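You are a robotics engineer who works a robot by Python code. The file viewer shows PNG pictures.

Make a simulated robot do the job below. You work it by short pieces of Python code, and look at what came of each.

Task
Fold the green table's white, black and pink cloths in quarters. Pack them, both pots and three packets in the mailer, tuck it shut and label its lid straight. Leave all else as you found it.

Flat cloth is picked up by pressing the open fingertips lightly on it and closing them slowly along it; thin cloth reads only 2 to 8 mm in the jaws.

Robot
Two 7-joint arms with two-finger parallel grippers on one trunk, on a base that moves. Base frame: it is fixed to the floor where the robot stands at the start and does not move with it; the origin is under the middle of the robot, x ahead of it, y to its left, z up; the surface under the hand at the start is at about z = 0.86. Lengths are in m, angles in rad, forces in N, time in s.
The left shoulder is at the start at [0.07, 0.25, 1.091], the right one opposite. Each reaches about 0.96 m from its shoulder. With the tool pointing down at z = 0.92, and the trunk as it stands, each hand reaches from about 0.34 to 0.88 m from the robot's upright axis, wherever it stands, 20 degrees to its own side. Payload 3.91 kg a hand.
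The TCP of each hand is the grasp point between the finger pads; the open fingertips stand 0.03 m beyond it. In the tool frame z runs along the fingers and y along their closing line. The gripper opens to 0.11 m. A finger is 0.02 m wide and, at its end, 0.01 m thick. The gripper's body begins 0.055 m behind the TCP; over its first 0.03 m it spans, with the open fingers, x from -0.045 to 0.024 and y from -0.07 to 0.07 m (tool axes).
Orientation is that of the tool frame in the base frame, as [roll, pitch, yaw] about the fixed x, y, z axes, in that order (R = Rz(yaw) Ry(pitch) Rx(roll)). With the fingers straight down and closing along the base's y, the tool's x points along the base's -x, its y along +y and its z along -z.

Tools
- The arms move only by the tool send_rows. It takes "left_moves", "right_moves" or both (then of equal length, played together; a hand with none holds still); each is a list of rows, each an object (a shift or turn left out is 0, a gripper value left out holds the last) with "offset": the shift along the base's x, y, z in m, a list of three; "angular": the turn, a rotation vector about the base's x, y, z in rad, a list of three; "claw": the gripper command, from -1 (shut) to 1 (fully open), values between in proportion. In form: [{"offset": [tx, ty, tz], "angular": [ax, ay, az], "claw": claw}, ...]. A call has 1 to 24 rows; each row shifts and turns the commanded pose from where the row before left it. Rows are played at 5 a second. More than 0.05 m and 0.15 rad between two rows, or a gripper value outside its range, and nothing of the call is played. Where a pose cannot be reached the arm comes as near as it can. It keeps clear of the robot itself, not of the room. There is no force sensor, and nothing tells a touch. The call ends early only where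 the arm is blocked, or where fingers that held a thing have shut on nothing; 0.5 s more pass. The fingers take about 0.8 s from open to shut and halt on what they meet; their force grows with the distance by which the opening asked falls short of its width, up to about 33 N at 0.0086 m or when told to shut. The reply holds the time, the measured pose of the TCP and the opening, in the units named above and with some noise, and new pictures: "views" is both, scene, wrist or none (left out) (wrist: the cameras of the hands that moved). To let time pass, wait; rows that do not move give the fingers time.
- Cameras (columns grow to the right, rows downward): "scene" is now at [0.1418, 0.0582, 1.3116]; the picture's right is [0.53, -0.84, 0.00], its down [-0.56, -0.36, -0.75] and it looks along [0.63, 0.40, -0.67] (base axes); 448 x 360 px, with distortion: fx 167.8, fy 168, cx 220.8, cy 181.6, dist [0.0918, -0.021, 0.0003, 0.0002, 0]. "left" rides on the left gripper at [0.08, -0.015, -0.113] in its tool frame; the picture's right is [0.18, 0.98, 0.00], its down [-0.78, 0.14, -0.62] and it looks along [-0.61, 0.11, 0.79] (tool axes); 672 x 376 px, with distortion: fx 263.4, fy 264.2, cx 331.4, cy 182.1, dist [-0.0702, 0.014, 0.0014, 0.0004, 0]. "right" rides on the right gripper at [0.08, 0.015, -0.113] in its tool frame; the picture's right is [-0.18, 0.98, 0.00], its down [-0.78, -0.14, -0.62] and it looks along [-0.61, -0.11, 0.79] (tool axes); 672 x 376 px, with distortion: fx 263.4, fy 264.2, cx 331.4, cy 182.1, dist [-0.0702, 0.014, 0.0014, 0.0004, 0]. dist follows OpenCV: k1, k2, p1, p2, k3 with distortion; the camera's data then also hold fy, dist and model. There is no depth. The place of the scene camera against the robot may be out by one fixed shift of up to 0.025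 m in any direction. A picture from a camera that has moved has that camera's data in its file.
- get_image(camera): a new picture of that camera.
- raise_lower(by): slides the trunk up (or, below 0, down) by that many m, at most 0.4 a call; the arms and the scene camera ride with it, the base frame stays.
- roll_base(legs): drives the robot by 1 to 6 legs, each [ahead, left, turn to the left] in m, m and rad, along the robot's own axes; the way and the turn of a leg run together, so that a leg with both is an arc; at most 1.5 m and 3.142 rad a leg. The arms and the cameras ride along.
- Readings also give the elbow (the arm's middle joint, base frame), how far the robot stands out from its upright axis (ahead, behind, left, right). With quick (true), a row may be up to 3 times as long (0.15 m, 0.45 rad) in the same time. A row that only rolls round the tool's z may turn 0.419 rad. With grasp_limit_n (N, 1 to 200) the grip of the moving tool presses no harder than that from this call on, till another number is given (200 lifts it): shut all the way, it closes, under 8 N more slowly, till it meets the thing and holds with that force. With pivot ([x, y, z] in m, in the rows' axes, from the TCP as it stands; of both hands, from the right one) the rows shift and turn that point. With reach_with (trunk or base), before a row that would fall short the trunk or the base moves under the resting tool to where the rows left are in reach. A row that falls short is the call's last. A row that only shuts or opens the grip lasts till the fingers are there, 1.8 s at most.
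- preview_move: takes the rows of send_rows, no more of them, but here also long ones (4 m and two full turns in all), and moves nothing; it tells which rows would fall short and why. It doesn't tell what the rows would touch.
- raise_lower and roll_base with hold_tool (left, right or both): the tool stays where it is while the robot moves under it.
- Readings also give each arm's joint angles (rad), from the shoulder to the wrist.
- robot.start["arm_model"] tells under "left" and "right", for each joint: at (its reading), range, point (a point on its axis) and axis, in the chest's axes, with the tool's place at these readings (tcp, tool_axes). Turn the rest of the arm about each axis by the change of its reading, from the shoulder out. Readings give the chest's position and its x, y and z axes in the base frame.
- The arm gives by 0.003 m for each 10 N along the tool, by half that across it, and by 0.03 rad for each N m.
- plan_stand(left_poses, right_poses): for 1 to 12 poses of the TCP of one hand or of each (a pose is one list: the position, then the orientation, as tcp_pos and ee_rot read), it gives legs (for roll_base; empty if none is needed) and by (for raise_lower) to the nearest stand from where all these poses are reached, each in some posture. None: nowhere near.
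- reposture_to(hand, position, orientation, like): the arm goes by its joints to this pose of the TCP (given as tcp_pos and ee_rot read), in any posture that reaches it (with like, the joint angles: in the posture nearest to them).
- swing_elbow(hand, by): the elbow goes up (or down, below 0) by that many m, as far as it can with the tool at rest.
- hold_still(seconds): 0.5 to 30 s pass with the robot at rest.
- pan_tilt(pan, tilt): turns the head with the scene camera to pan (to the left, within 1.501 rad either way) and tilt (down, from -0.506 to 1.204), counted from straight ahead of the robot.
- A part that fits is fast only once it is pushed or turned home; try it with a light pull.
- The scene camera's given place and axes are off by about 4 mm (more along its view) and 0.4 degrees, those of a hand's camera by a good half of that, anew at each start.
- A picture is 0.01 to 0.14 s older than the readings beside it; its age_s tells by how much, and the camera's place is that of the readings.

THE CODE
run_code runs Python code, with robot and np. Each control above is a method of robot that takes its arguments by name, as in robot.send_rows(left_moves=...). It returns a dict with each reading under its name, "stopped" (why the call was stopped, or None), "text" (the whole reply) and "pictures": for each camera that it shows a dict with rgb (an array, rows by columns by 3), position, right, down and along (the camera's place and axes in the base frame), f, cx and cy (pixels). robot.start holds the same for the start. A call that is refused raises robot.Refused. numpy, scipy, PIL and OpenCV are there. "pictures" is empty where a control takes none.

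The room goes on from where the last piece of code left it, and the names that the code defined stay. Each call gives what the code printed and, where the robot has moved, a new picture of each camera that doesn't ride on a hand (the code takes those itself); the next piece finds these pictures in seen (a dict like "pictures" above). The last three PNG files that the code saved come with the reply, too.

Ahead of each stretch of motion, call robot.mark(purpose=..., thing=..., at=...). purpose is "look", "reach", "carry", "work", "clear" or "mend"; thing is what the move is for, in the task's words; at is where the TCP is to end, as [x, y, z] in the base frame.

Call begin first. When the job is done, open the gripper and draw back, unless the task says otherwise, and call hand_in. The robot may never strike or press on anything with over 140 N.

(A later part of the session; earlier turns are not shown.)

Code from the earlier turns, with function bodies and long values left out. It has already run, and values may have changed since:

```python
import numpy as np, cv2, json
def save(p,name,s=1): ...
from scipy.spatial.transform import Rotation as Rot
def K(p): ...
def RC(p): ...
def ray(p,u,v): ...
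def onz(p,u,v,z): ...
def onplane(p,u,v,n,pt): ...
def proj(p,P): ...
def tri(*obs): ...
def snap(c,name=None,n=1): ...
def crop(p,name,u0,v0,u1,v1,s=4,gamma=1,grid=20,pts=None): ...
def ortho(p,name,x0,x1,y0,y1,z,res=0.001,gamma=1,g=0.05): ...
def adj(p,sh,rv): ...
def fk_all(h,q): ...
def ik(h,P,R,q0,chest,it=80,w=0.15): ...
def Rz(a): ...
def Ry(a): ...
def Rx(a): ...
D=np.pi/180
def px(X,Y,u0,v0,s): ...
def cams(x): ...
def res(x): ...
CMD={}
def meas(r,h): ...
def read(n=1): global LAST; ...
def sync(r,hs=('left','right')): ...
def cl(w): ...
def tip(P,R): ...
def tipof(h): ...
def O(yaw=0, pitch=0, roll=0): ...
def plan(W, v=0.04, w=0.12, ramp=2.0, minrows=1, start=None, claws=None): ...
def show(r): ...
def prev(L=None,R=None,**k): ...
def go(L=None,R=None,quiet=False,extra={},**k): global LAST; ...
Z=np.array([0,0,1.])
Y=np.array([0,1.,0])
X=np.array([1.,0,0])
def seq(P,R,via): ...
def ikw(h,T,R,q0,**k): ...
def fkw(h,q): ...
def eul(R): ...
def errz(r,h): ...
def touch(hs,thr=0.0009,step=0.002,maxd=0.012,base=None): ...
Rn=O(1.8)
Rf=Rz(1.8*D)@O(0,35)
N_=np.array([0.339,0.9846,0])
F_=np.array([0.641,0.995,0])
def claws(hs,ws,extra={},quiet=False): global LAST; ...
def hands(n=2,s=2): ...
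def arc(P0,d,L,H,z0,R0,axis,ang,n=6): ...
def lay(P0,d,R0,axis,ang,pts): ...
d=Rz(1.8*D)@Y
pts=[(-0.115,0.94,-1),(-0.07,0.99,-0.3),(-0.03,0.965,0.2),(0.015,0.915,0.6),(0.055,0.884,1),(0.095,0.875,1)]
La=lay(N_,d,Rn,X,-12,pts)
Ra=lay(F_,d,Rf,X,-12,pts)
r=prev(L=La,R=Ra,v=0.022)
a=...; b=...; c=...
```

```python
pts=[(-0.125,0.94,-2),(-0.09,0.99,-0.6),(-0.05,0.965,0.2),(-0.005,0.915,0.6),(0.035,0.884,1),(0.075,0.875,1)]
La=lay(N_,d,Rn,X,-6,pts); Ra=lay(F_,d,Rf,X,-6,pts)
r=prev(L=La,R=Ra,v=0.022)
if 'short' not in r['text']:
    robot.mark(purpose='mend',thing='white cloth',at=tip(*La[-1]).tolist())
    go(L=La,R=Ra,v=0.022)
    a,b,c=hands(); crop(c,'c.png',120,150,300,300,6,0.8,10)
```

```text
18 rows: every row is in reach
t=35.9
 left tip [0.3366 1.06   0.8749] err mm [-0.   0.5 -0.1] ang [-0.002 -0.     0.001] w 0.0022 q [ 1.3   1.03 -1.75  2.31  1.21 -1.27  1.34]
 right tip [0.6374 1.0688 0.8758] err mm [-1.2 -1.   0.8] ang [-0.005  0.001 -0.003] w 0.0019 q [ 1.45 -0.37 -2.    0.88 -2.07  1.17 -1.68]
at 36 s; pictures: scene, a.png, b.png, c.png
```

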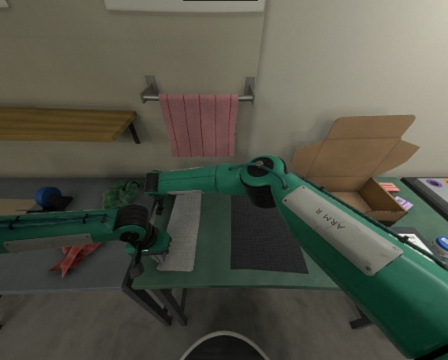

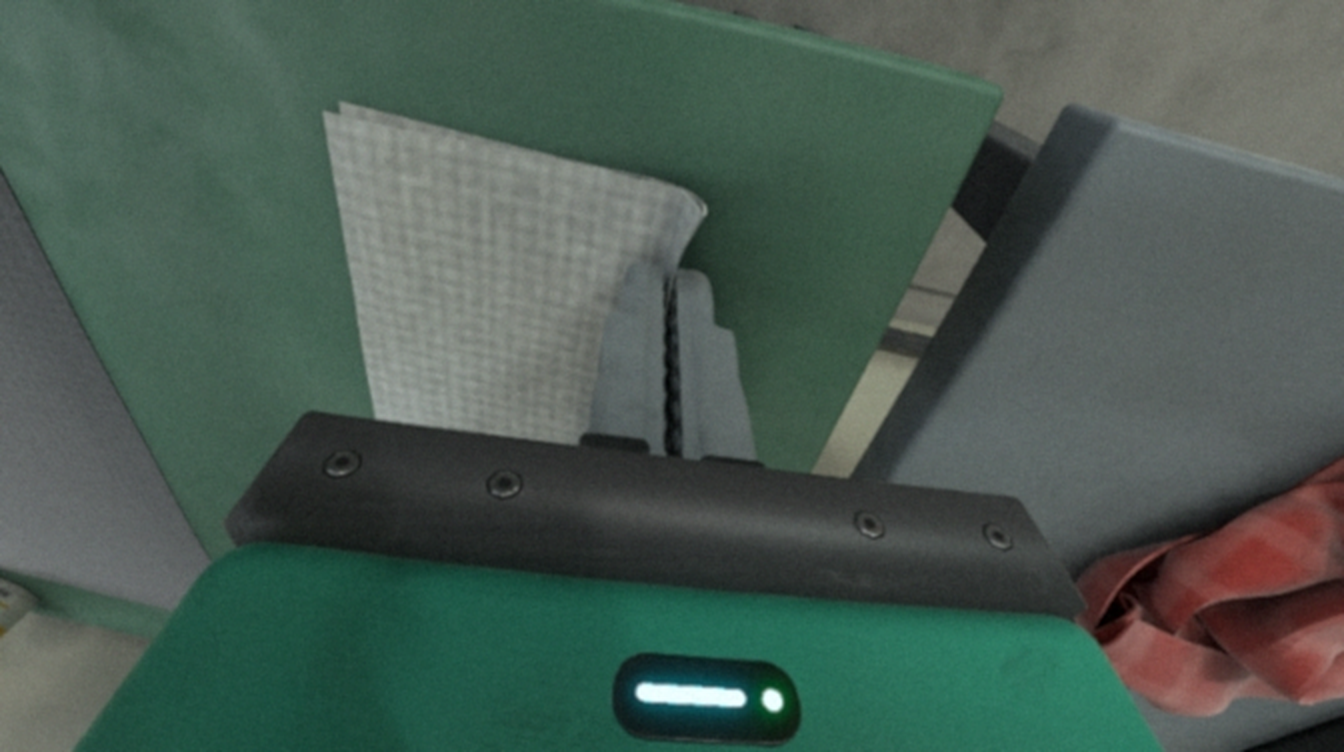

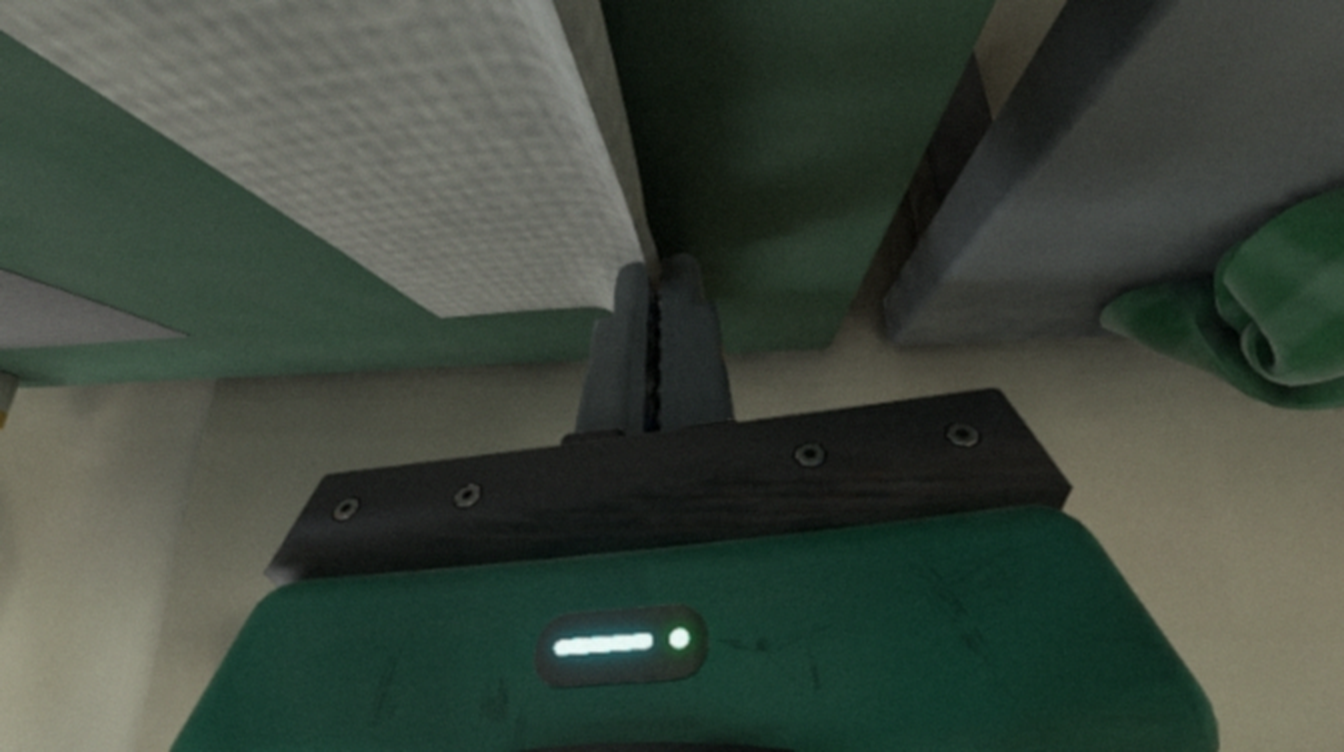

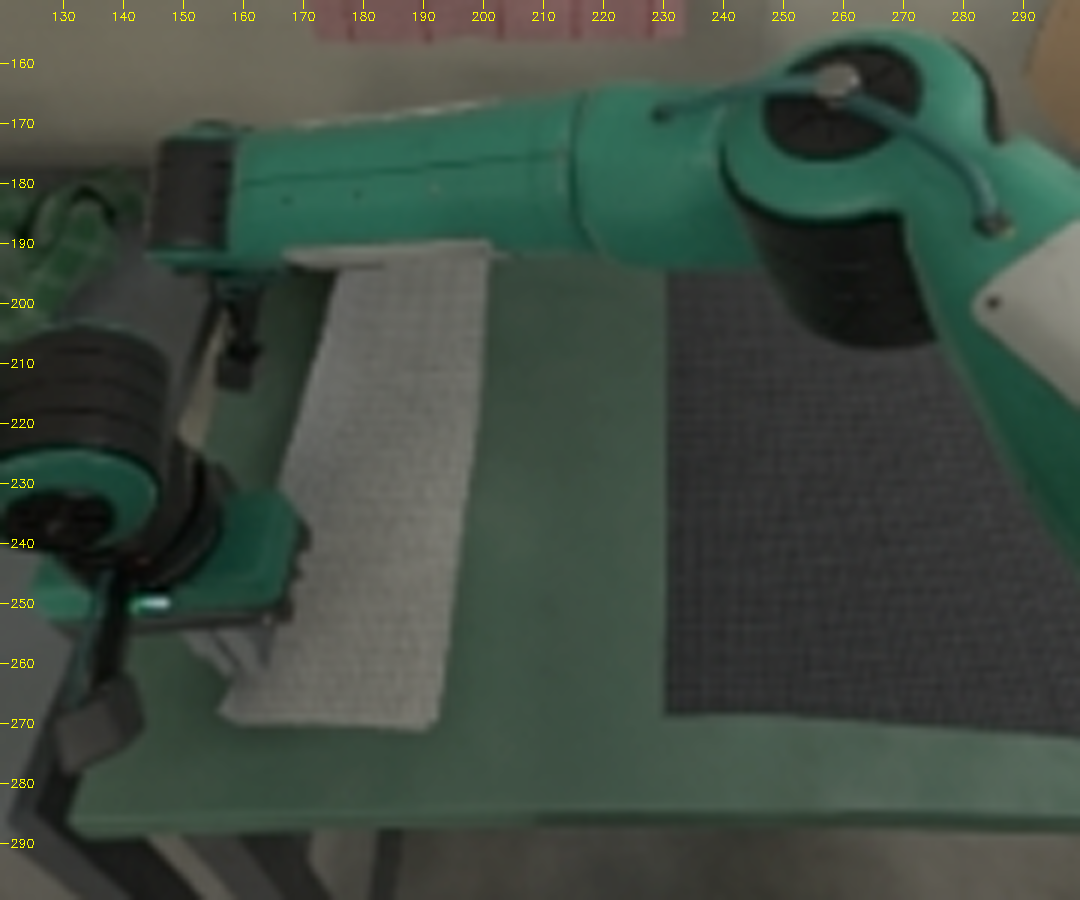

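```python
robot.mark(purpose='clear',thing='white cloth',at=(CMD['left'][0]+0.035*Z).tolist())
tl,tr=tipof('left'),tipof('right')
R2=O(-90+1.8)
go(L=[(tl+0.002*Z,None,0.035),(tl+0.035*Z,)],R=[(tr+0.002*Z,None,0.035),(tr+0.035*Z,)],v=[0.001,0.02],ramp=0,quiet=True)
L=[([0.37,1.05,0.925],O(-25),0.05),([0.49,1.005,0.925],R2,0.055)]
R=[([0.63,0.90,0.93],O(0,35),0.05),([0.64,0.70,0.905],O(0,35))]
prev(L=L,R=R)
robot.mark(purpose='reach',thing='white cloth',at=tip(*L[-1][:2]).tolist())
go(L=L,R=R)
a,b,c=hands(); ortho(a,'c.png',0.25,0.78,0.85,1.2,0.865,0.0006)
```

```text
16 rows: every row is in reach
t=41.7
 left tip [0.4902 1.0053 0.9248] err mm [ 0.4  0.2 -0.2] ang [0.003 0.006 0.002] w 0.0542 q [ 1.51  0.69 -1.74  1.88  1.46 -1.39 -0.36]
 right tip [0.6394 0.6987 0.906 ] err mm [-0.6 -1.3  1. ] ang [-0.001  0.002  0.003] w 0.0482 q [ 1.66  0.56 -2.09  1.78 -2.3   0.98 -1.55]
at 42 s; pictures: scene, a.png, b.png, c.png
```

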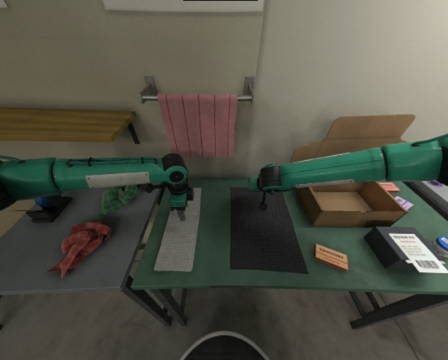

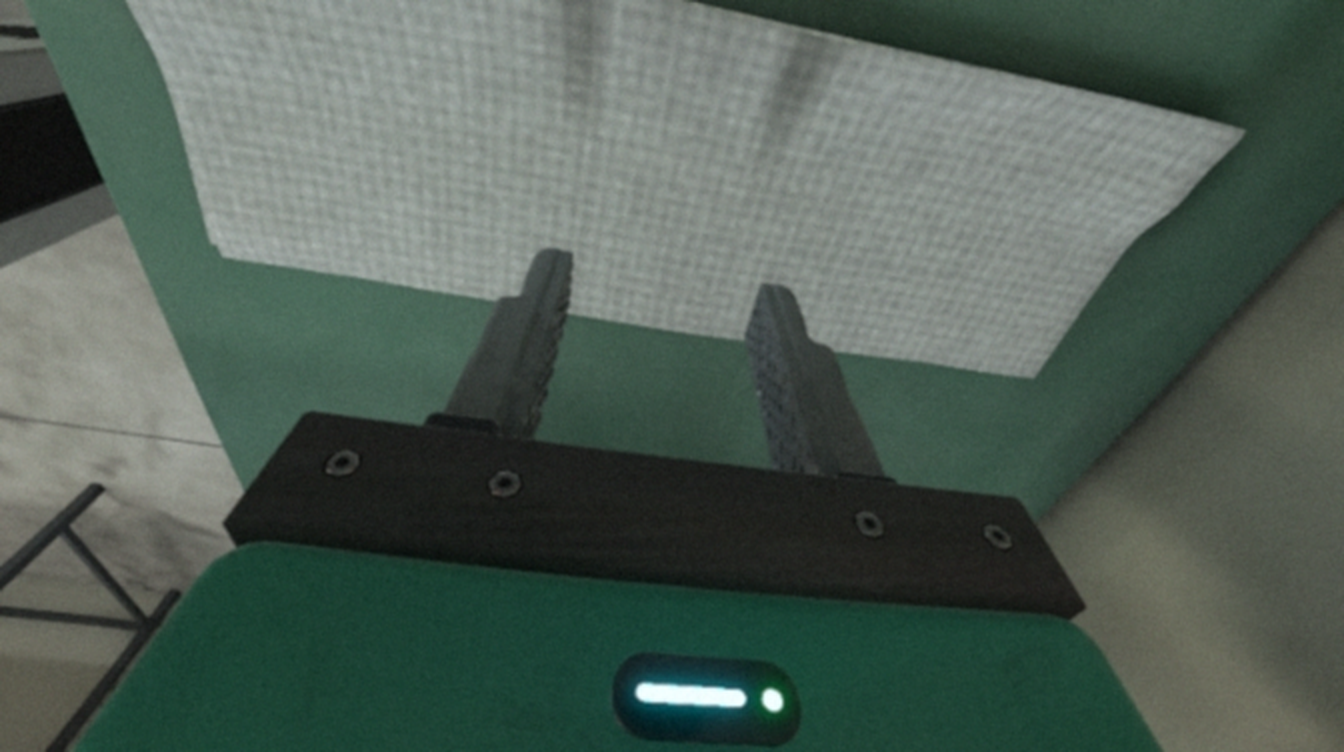

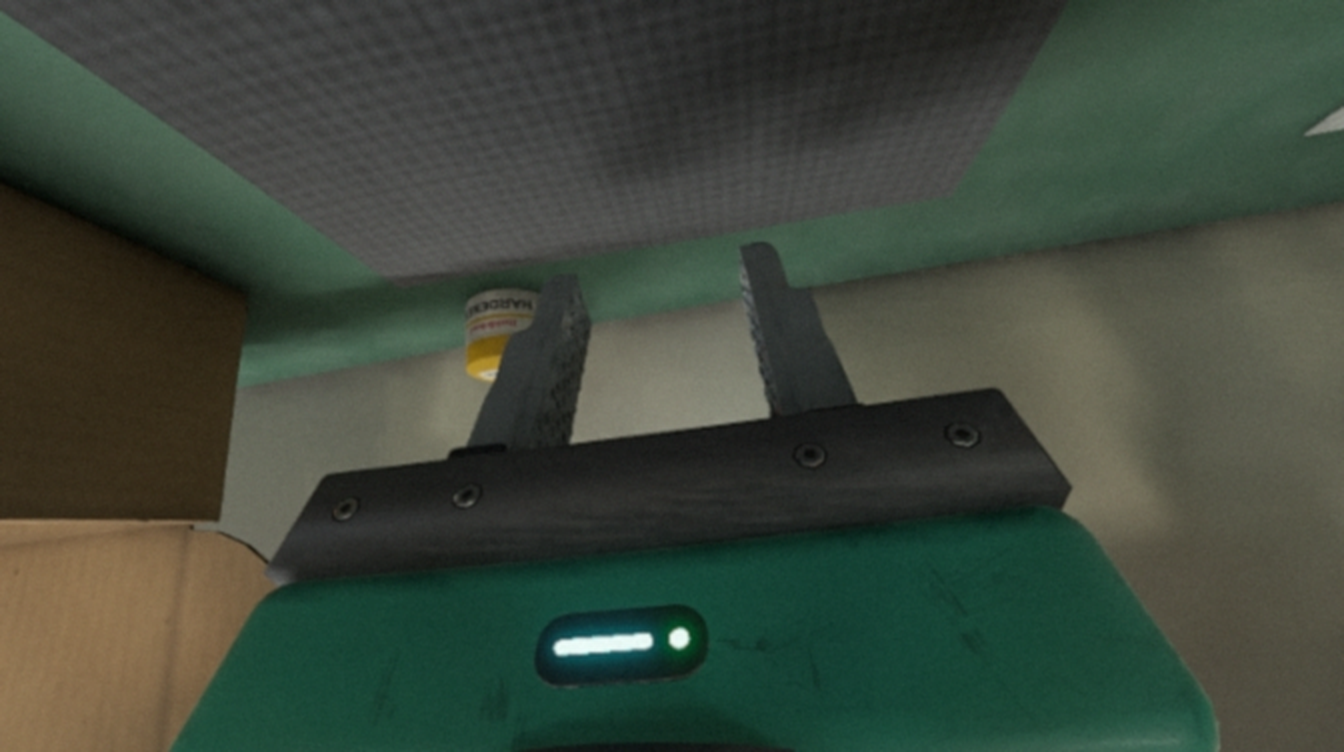

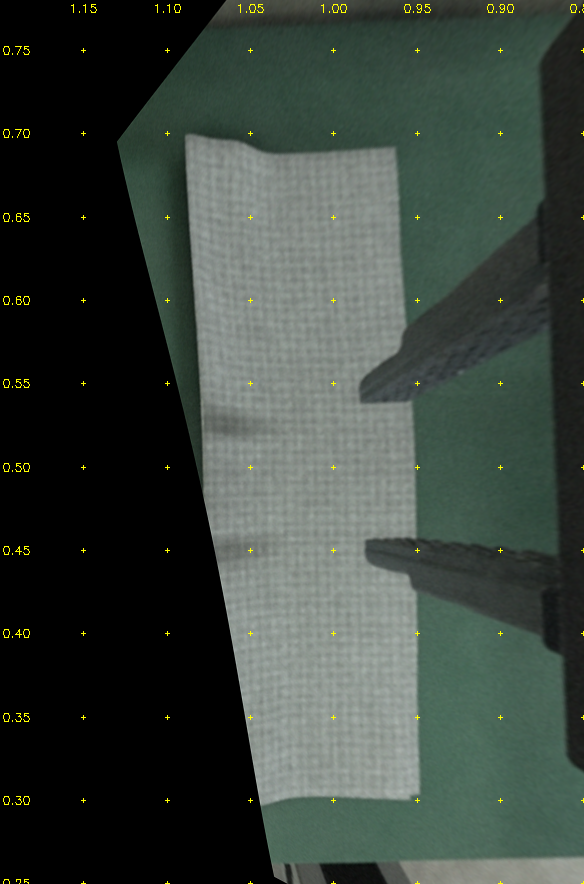

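```python
M_=np.array([0.4952,1.014,0])
robot.mark(purpose='reach',thing='white cloth',at=tip(M_+0.864*Z,R2).tolist())
go(L=[(M_+0.885*Z,R2),(M_+0.866*Z,R2)],v=[0.02,0.01])
touch(['left'],base={'left':0},thr=0.0013)
robot.mark(purpose='work',thing='white cloth',at=CMD['left'][0].tolist())
claws(['left'],[0.047,0.039,0.031,0.023,0.015,0.0])
a=snap('left','l',3); save(a,'a.png',2)
```

```text
t=43.4
 left tip [0.4947 1.0139 0.8667] err mm [-0.4 -0.2  0.7] ang [0.002 0.004 0.002] w 0.0542 q [ 1.44  0.68 -1.8   1.82  1.39 -1.3  -0.38]
 right tip [0.6388 0.699  0.9057] err mm [-1.2 -1.   0.7] ang [-0.001  0.002  0.003] w 0.0482 q [ 1.66  0.56 -2.09  1.78 -2.3   0.98 -1.55]
left cmd 0.8640 err 2.6
t=43.7
 left tip [0.4948 1.0139 0.8666] err mm [-0.4 -0.2  2.6] ang [0.002 0.002 0.002] w 0.0542 q [ 1.44  0.68 -1.8   1.82  1.38 -1.3  -0.38]
 right tip [0.6386 0.6989 0.9059] err mm [-1.4 -1.1  0.9] ang [-0.001  0.002  0.003] w 0.0482 q [ 1.66  0.56 -2.09  1.78 -2.3   0.98 -1.55]
t=46.5
 left tip [0.4955 1.0137 0.8667] err mm [ 0.3 -0.2  2.7] ang [-0.002 -0.002 -0.   ] w 0.0022 q [ 1.43  0.68 -1.79  1.82  1.38 -1.3  -0.39]
 right tip [0.6389 0.6986 0.9057] err mm [-1.1 -1.4  0.7] ang [-0.001  0.002  0.003] w 0.0482 q [ 1.66  0.56 -2.09  1.78 -2.3   0.98 -1.55]
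at 47 s; pictures: scene, a.png
```

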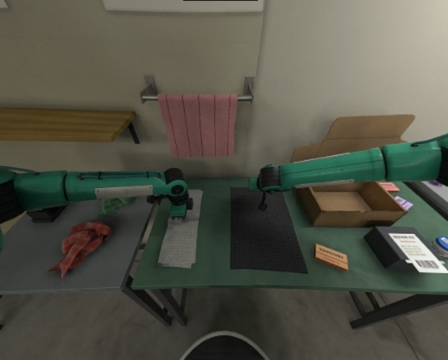

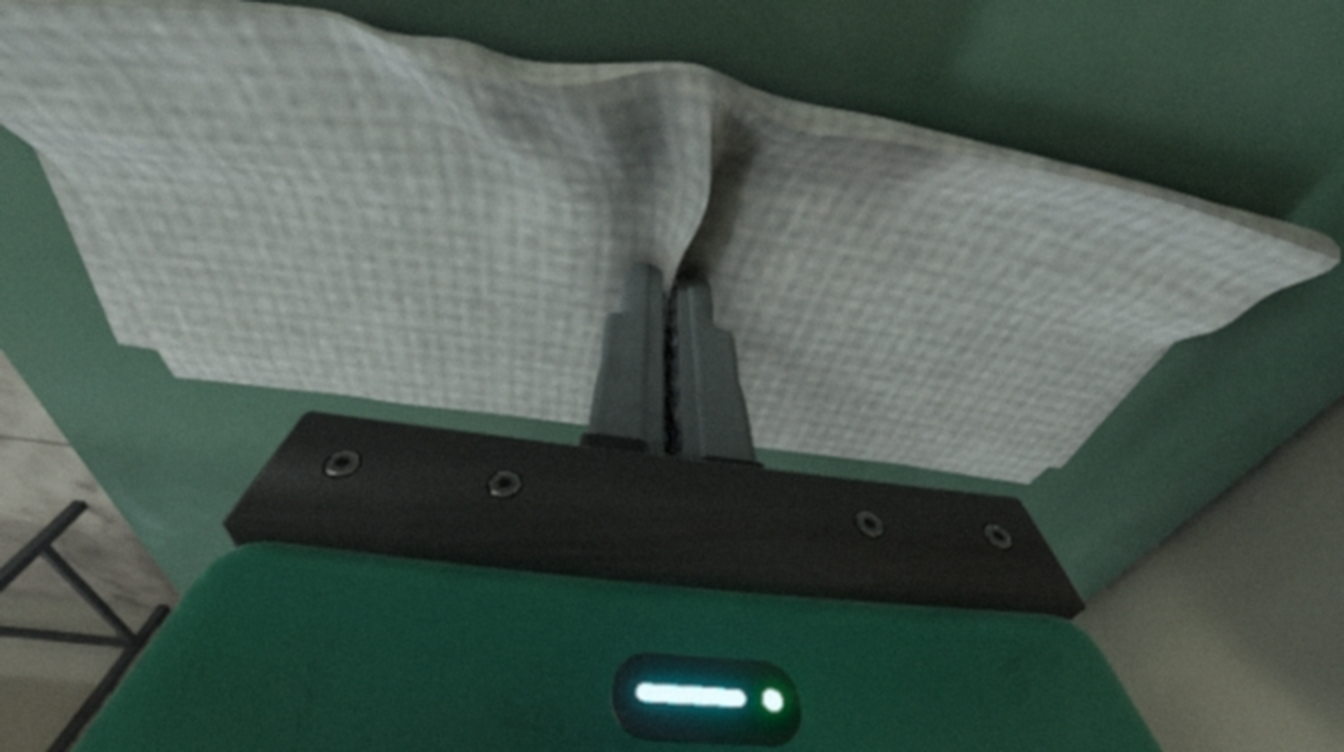

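```python
a=snap('left','l',6); c=snap('scene','s',6)
ortho(a,'a.png',0.25,0.78,0.88,1.15,0.866,0.0005,0.8); crop(c,'b.png',140,170,220,285,9,0.8,10); crop(a,'c.png',150,0,520,200,3,0.7,20)
```

```text
at 47 s; pictures: a.png, b.png, c.png
```

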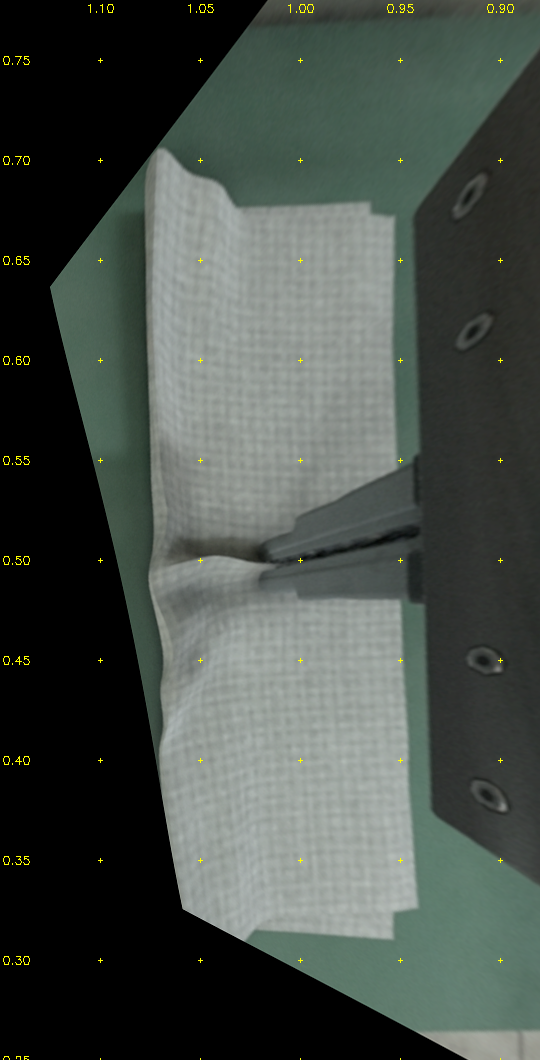

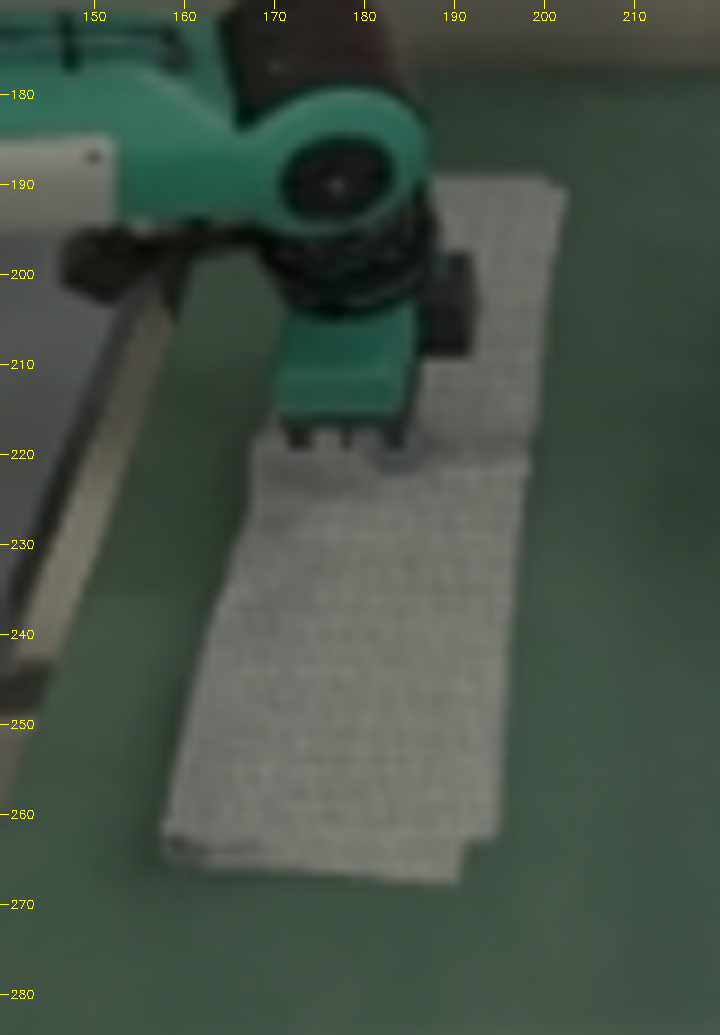

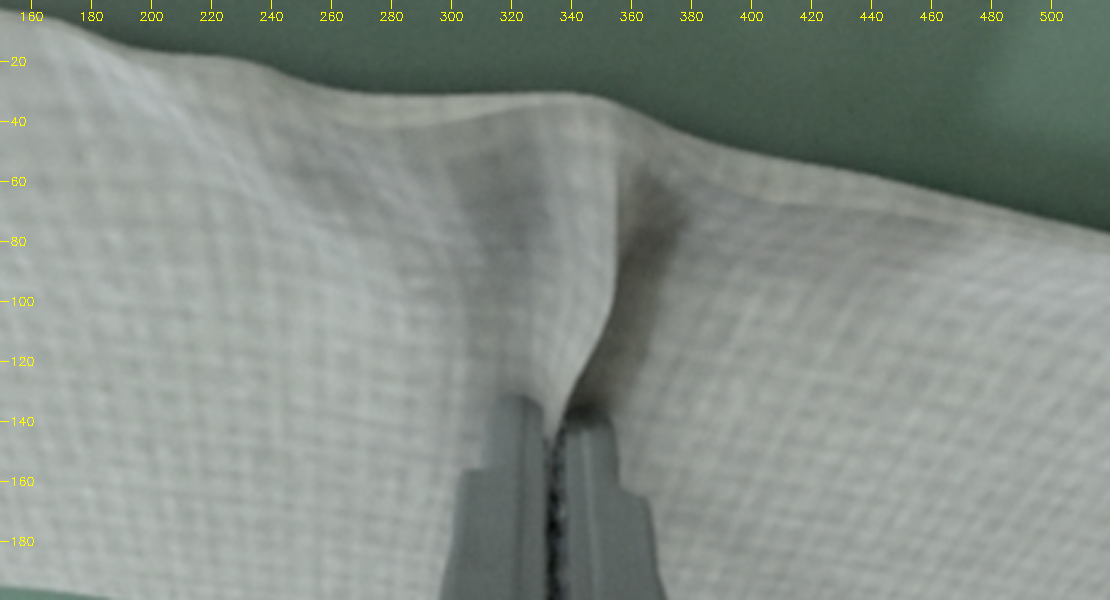

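```python
robot.mark(purpose='work',thing='white cloth',at=tip(M_+0.93*Z,R2).tolist())
go(L=[(M_+0.93*Z,R2)],v=0.02)
a=snap('left','l',4); b=snap('right','r',4); c=snap('scene','s',6)
save(a,'a.png',2); crop(c,'b.png',140,170,220,285,9,0.8,10); save(b,'c.png',2)
```

```text
t=48.0
 left tip [0.4946 1.0144 0.9298] err mm [-0.6  0.4 -0.2] ang [-0.     0.002 -0.   ] w 0.0022 q [ 1.52  0.7  -1.75  1.87  1.47 -1.38 -0.38]
 right tip [0.6391 0.699  0.9059] err mm [-0.9 -1.   0.9] ang [-0.001  0.002  0.003] w 0.0482 q [ 1.66  0.56 -2.09  1.78 -2.3   0.98 -1.55]
at 48 s; pictures: scene, a.png, b.png, c.png
```

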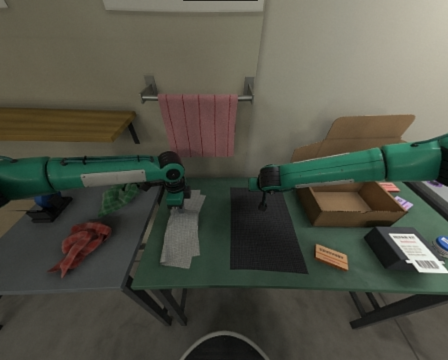

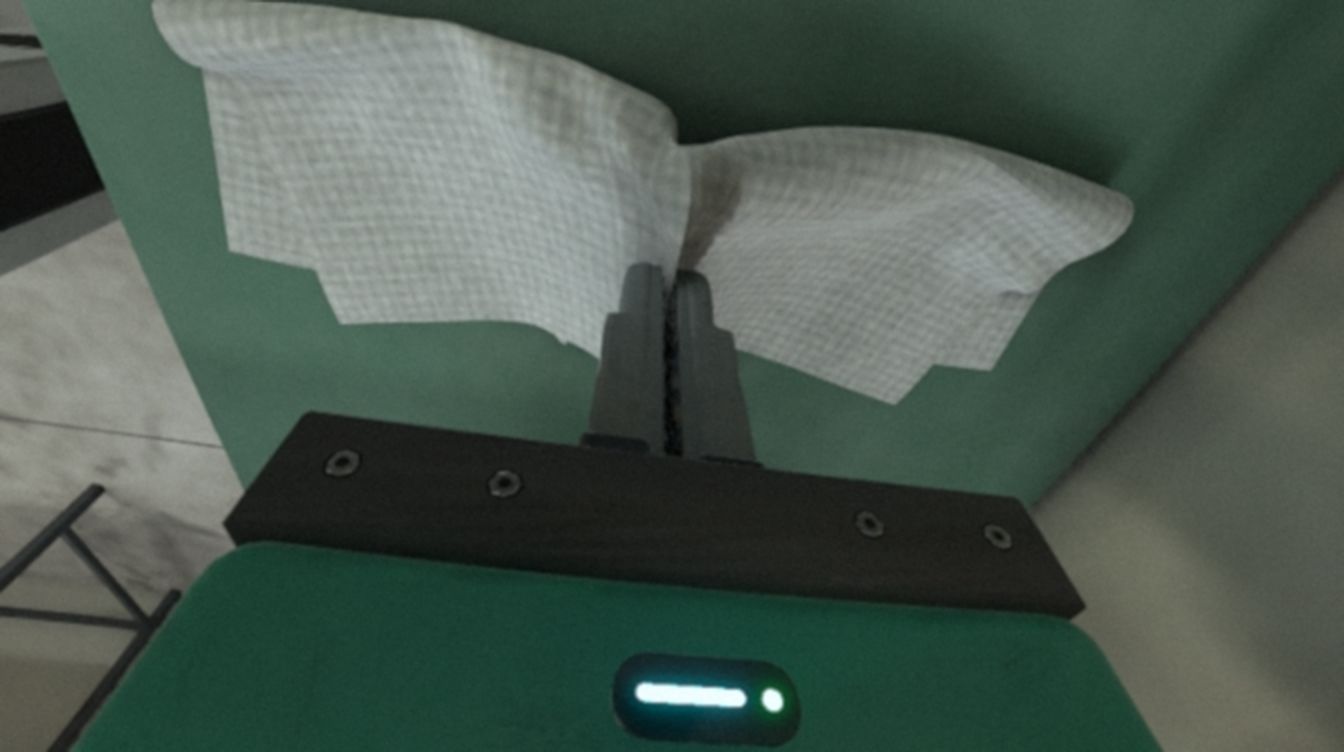

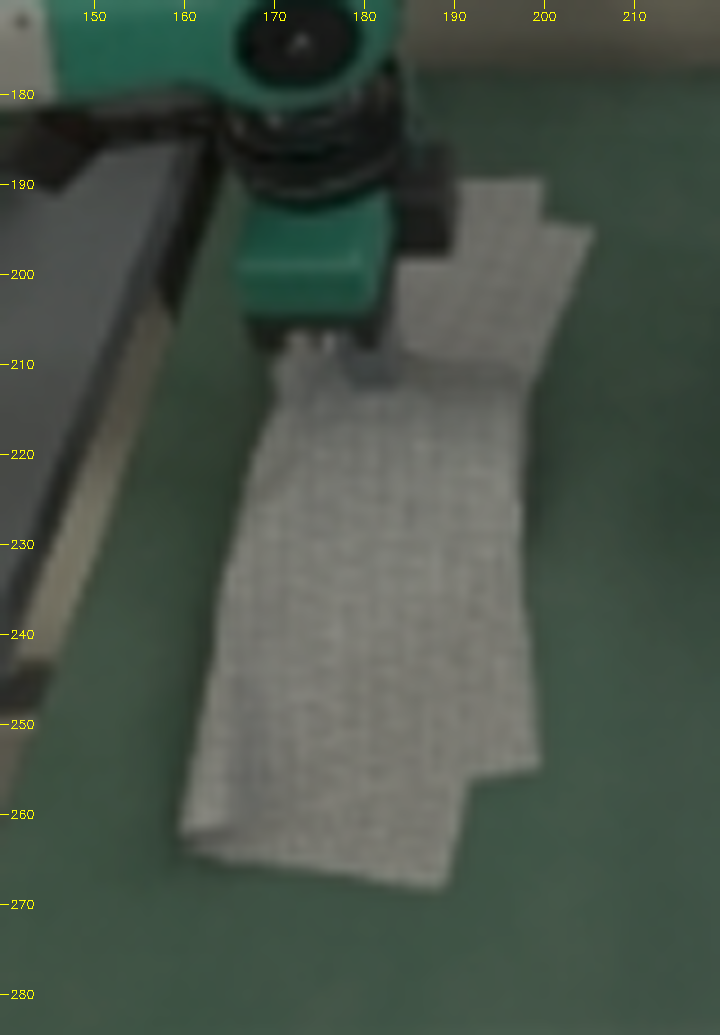

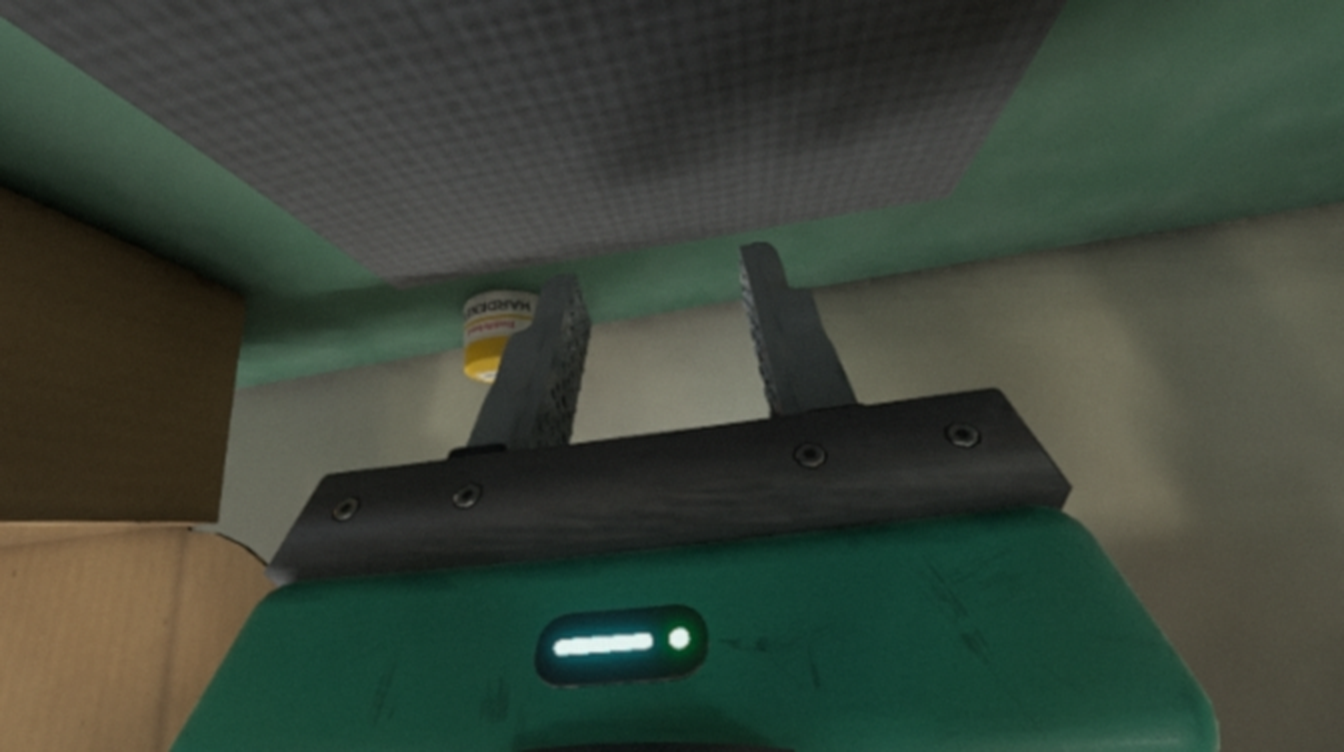

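```python
robot.mark(purpose='mend',thing='white cloth',at=tip(M_+0.885*Z,R2).tolist())
go(L=[(M_+0.002*Y+0.878*Z,R2),(M_+0.002*Y+0.878*Z,R2,0.05),(M_+0.94*Z,R2)],v=[0.015,1,0.025],quiet=True) if False else None
go(L=[(M_+0.002*Y+0.88*Z,R2)],v=0.015,quiet=True)
claws(['left'],[0.025,0.05],quiet=True)
go(L=[(M_+0.925*Z,R2),([0.46,1.01,0.95],O(-75))],v=0.025)
a=snap('left','l',4); c=snap('scene','s',6)
save(a,'a.png',2); ortho(a,'b.png',0.25,0.78,0.86,1.15,0.866,0.0005,0.8); crop(c,'c.png',140,170,220,285,9,0.8,10)
```

```text
t=52.4
 left tip [0.4598 1.01   0.9499] err mm [-0.2  0.1 -0.1] ang [-0.002 -0.001  0.003] w 0.0502 q [ 1.54  0.74 -1.72  2.    1.48 -1.42 -0.06]
 right tip [0.6393 0.699  0.9058] err mm [-0.7 -1.   0.8] ang [-0.001  0.002  0.003] w 0.0482 q [ 1.66  0.56 -2.09  1.78 -2.3   0.98 -1.55]
at 52 s; pictures: scene, a.png, b.png, c.png
```

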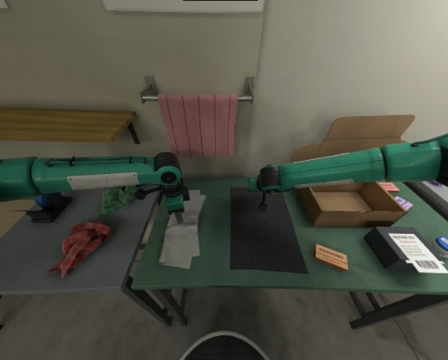

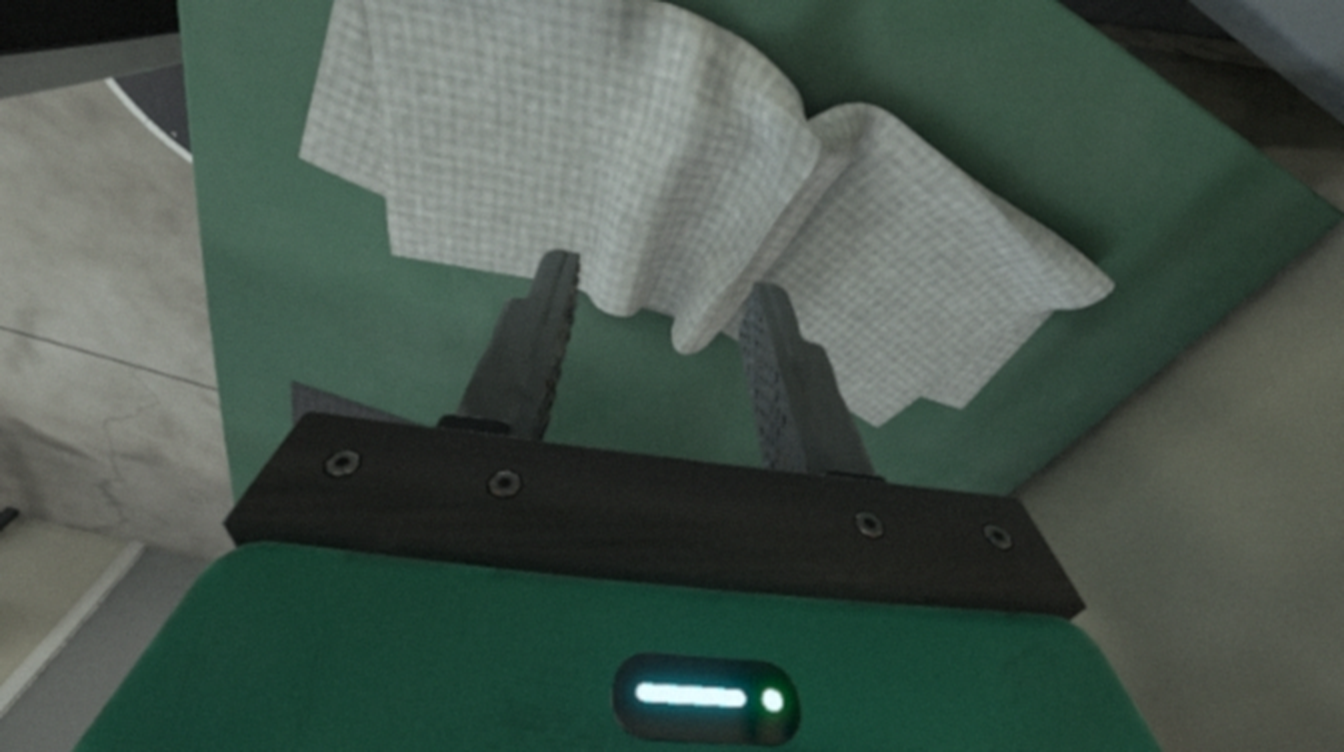

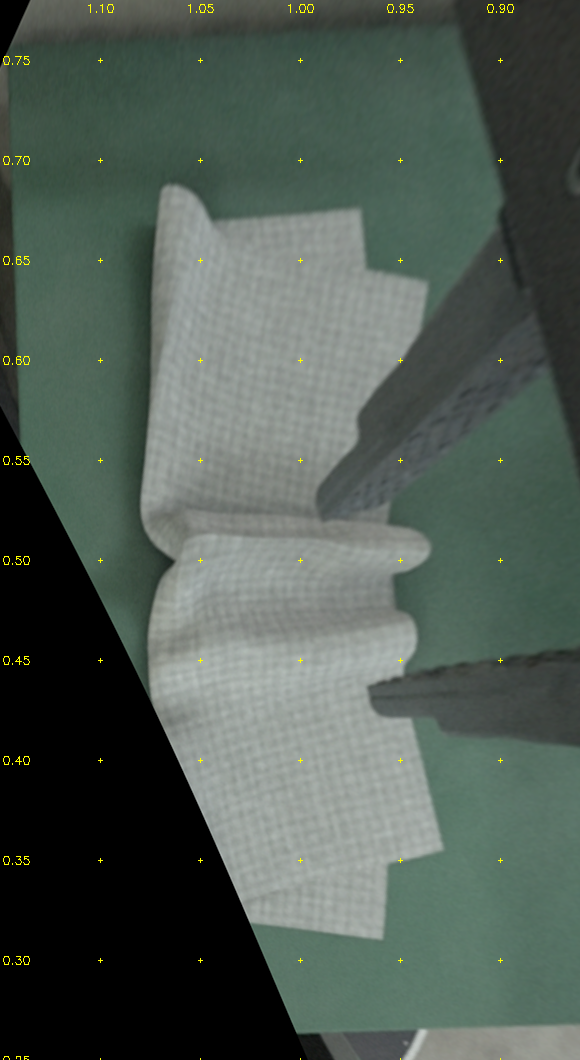

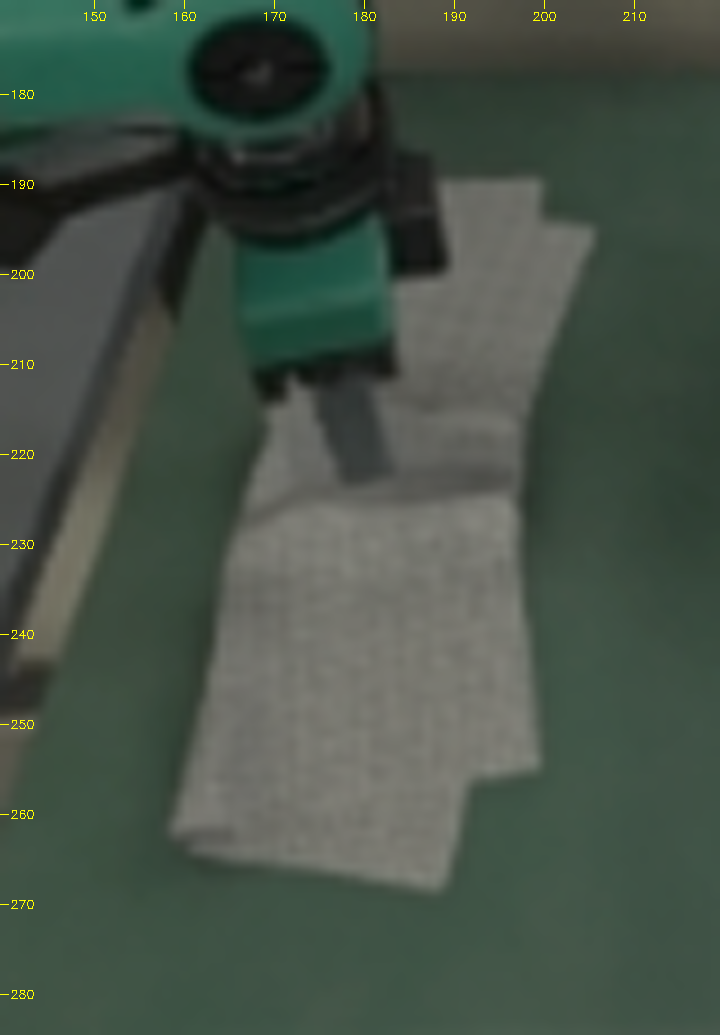

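```python
Pn=np.array([0.3706,0.9735,0]); Pf=np.array([0.630,0.9846,0])
Ra_=O(6); Rb_=Rz(-6*D)@O(0,35)
L=[([0.39,0.985,0.925],O(-20),0.0),(Pn+0.885*Z,Ra_),(Pn+0.8675*Z,Ra_)]
R=[([0.635,0.92,0.925],O(0,35),0.0),(Pf+0.885*Z,Rb_),(Pf+0.867*Z,Rb_)]
prev(L=L,R=R)
robot.mark(purpose='mend',thing='white cloth',at=tip(*L[-1][:2]).tolist())
go(L=L,R=R,v=[0.04,0.03,0.01])
touch(['left','right'],base={'left':0,'right':0.0009},thr=0.0007,step=0.0015)
a,b,c=hands()
```

```text
15 rows: every row is in reach
t=56.5
 left tip [0.3704 0.9744 0.8675] err mm [-0.1  0.9 -0. ] ang [ 0.     0.003 -0.003] w 0.0000 q [ 1.33  0.69 -1.76  2.16  1.22 -1.4   1.6 ]
 right tip [0.629  0.9831 0.8677] err mm [-0.9 -1.5  0.7] ang [ 0.001  0.004 -0.004] w 0.0000 q [ 1.49 -0.13 -2.    1.23 -2.17  1.18 -1.38]
left cmd 0.8660 err 0.3 right cmd 0.8655 err 0.2
left cmd 0.8645 err 1.6 right cmd 0.8640 err 0.5
left cmd 0.8645 err 1.6 right cmd 0.8625 err 1.5
t=57.8
 left tip [0.3704 0.9741 0.8661] err mm [-0.1  0.6  1.6] ang [ 0.     0.002 -0.003] w 0.0000 q [ 1.33  0.69 -1.76  2.15  1.22 -1.4   1.59]
 right tip [0.6291 0.9831 0.8649] err mm [-0.9 -1.5  2.4] ang [ 0.001  0.002 -0.003] w 0.0000 q [ 1.49 -0.13 -2.    1.22 -2.17  1.18 -1.38]
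at 58 s; pictures: scene, a.png, b.png
```

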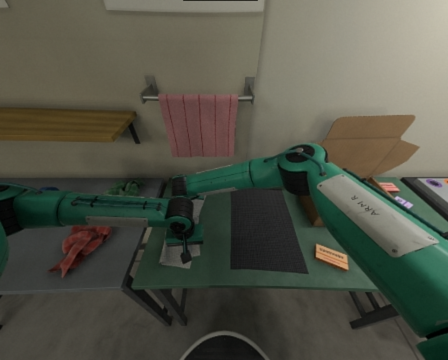

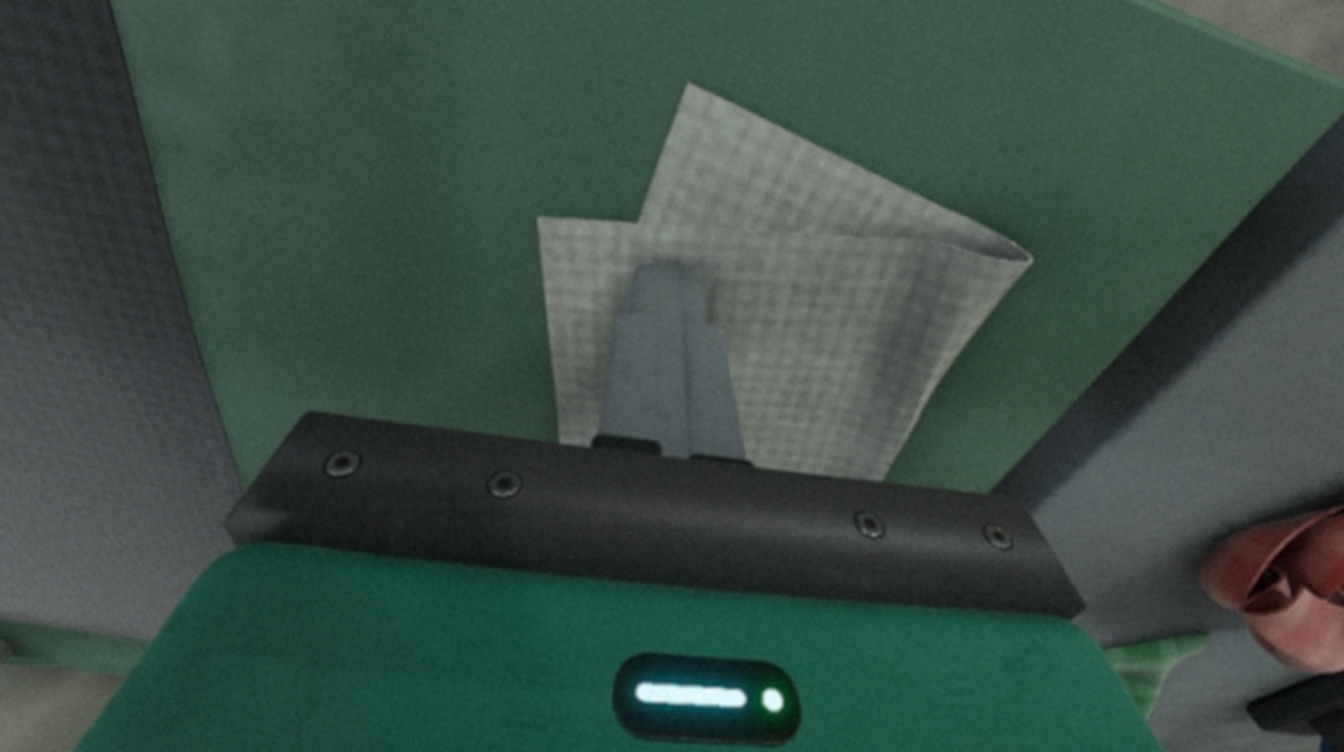

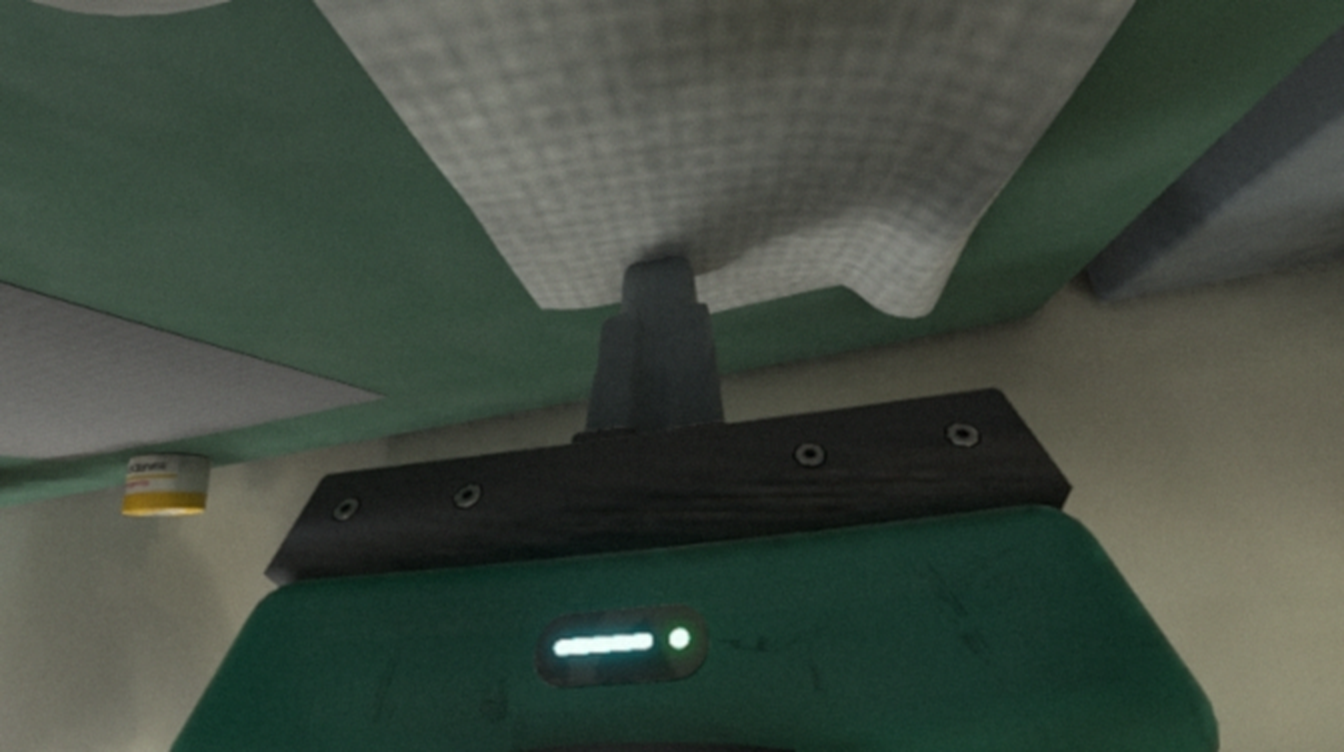

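```python
L=[(tipof('left')+[-0.044,0.03,0],O(-4))]; R=[(tipof('right')+[0.038,0.032,0],Rz(5*D)@O(0,35))]
prev(L=L,R=R)
robot.mark(purpose='mend',thing='white cloth',at=tip(*L[-1][:2]).tolist())
go(L=L,R=R,v=0.008)
a,b,c=hands(); crop(c,'c.png',140,170,220,285,9,0.8,10)
```

```text
4 rows: every row is in reach
t=59.9
 left tip [0.3276 1.003  0.8659] err mm [ 0.8 -0.4  1.4] ang [-0.002 -0.007  0.   ] w 0.0000 q [ 1.33  0.79 -1.82  2.3   1.15 -1.38  1.48]
 right tip [0.6655 1.0148 0.8649] err mm [-2.5 -1.7  2.4] ang [-0.004  0.004 -0.001] w 0.0000 q [ 1.46 -0.18 -2.    1.05 -2.13  1.02 -1.66]
at 60 s; pictures: scene, a.png, b.png, c.png
```

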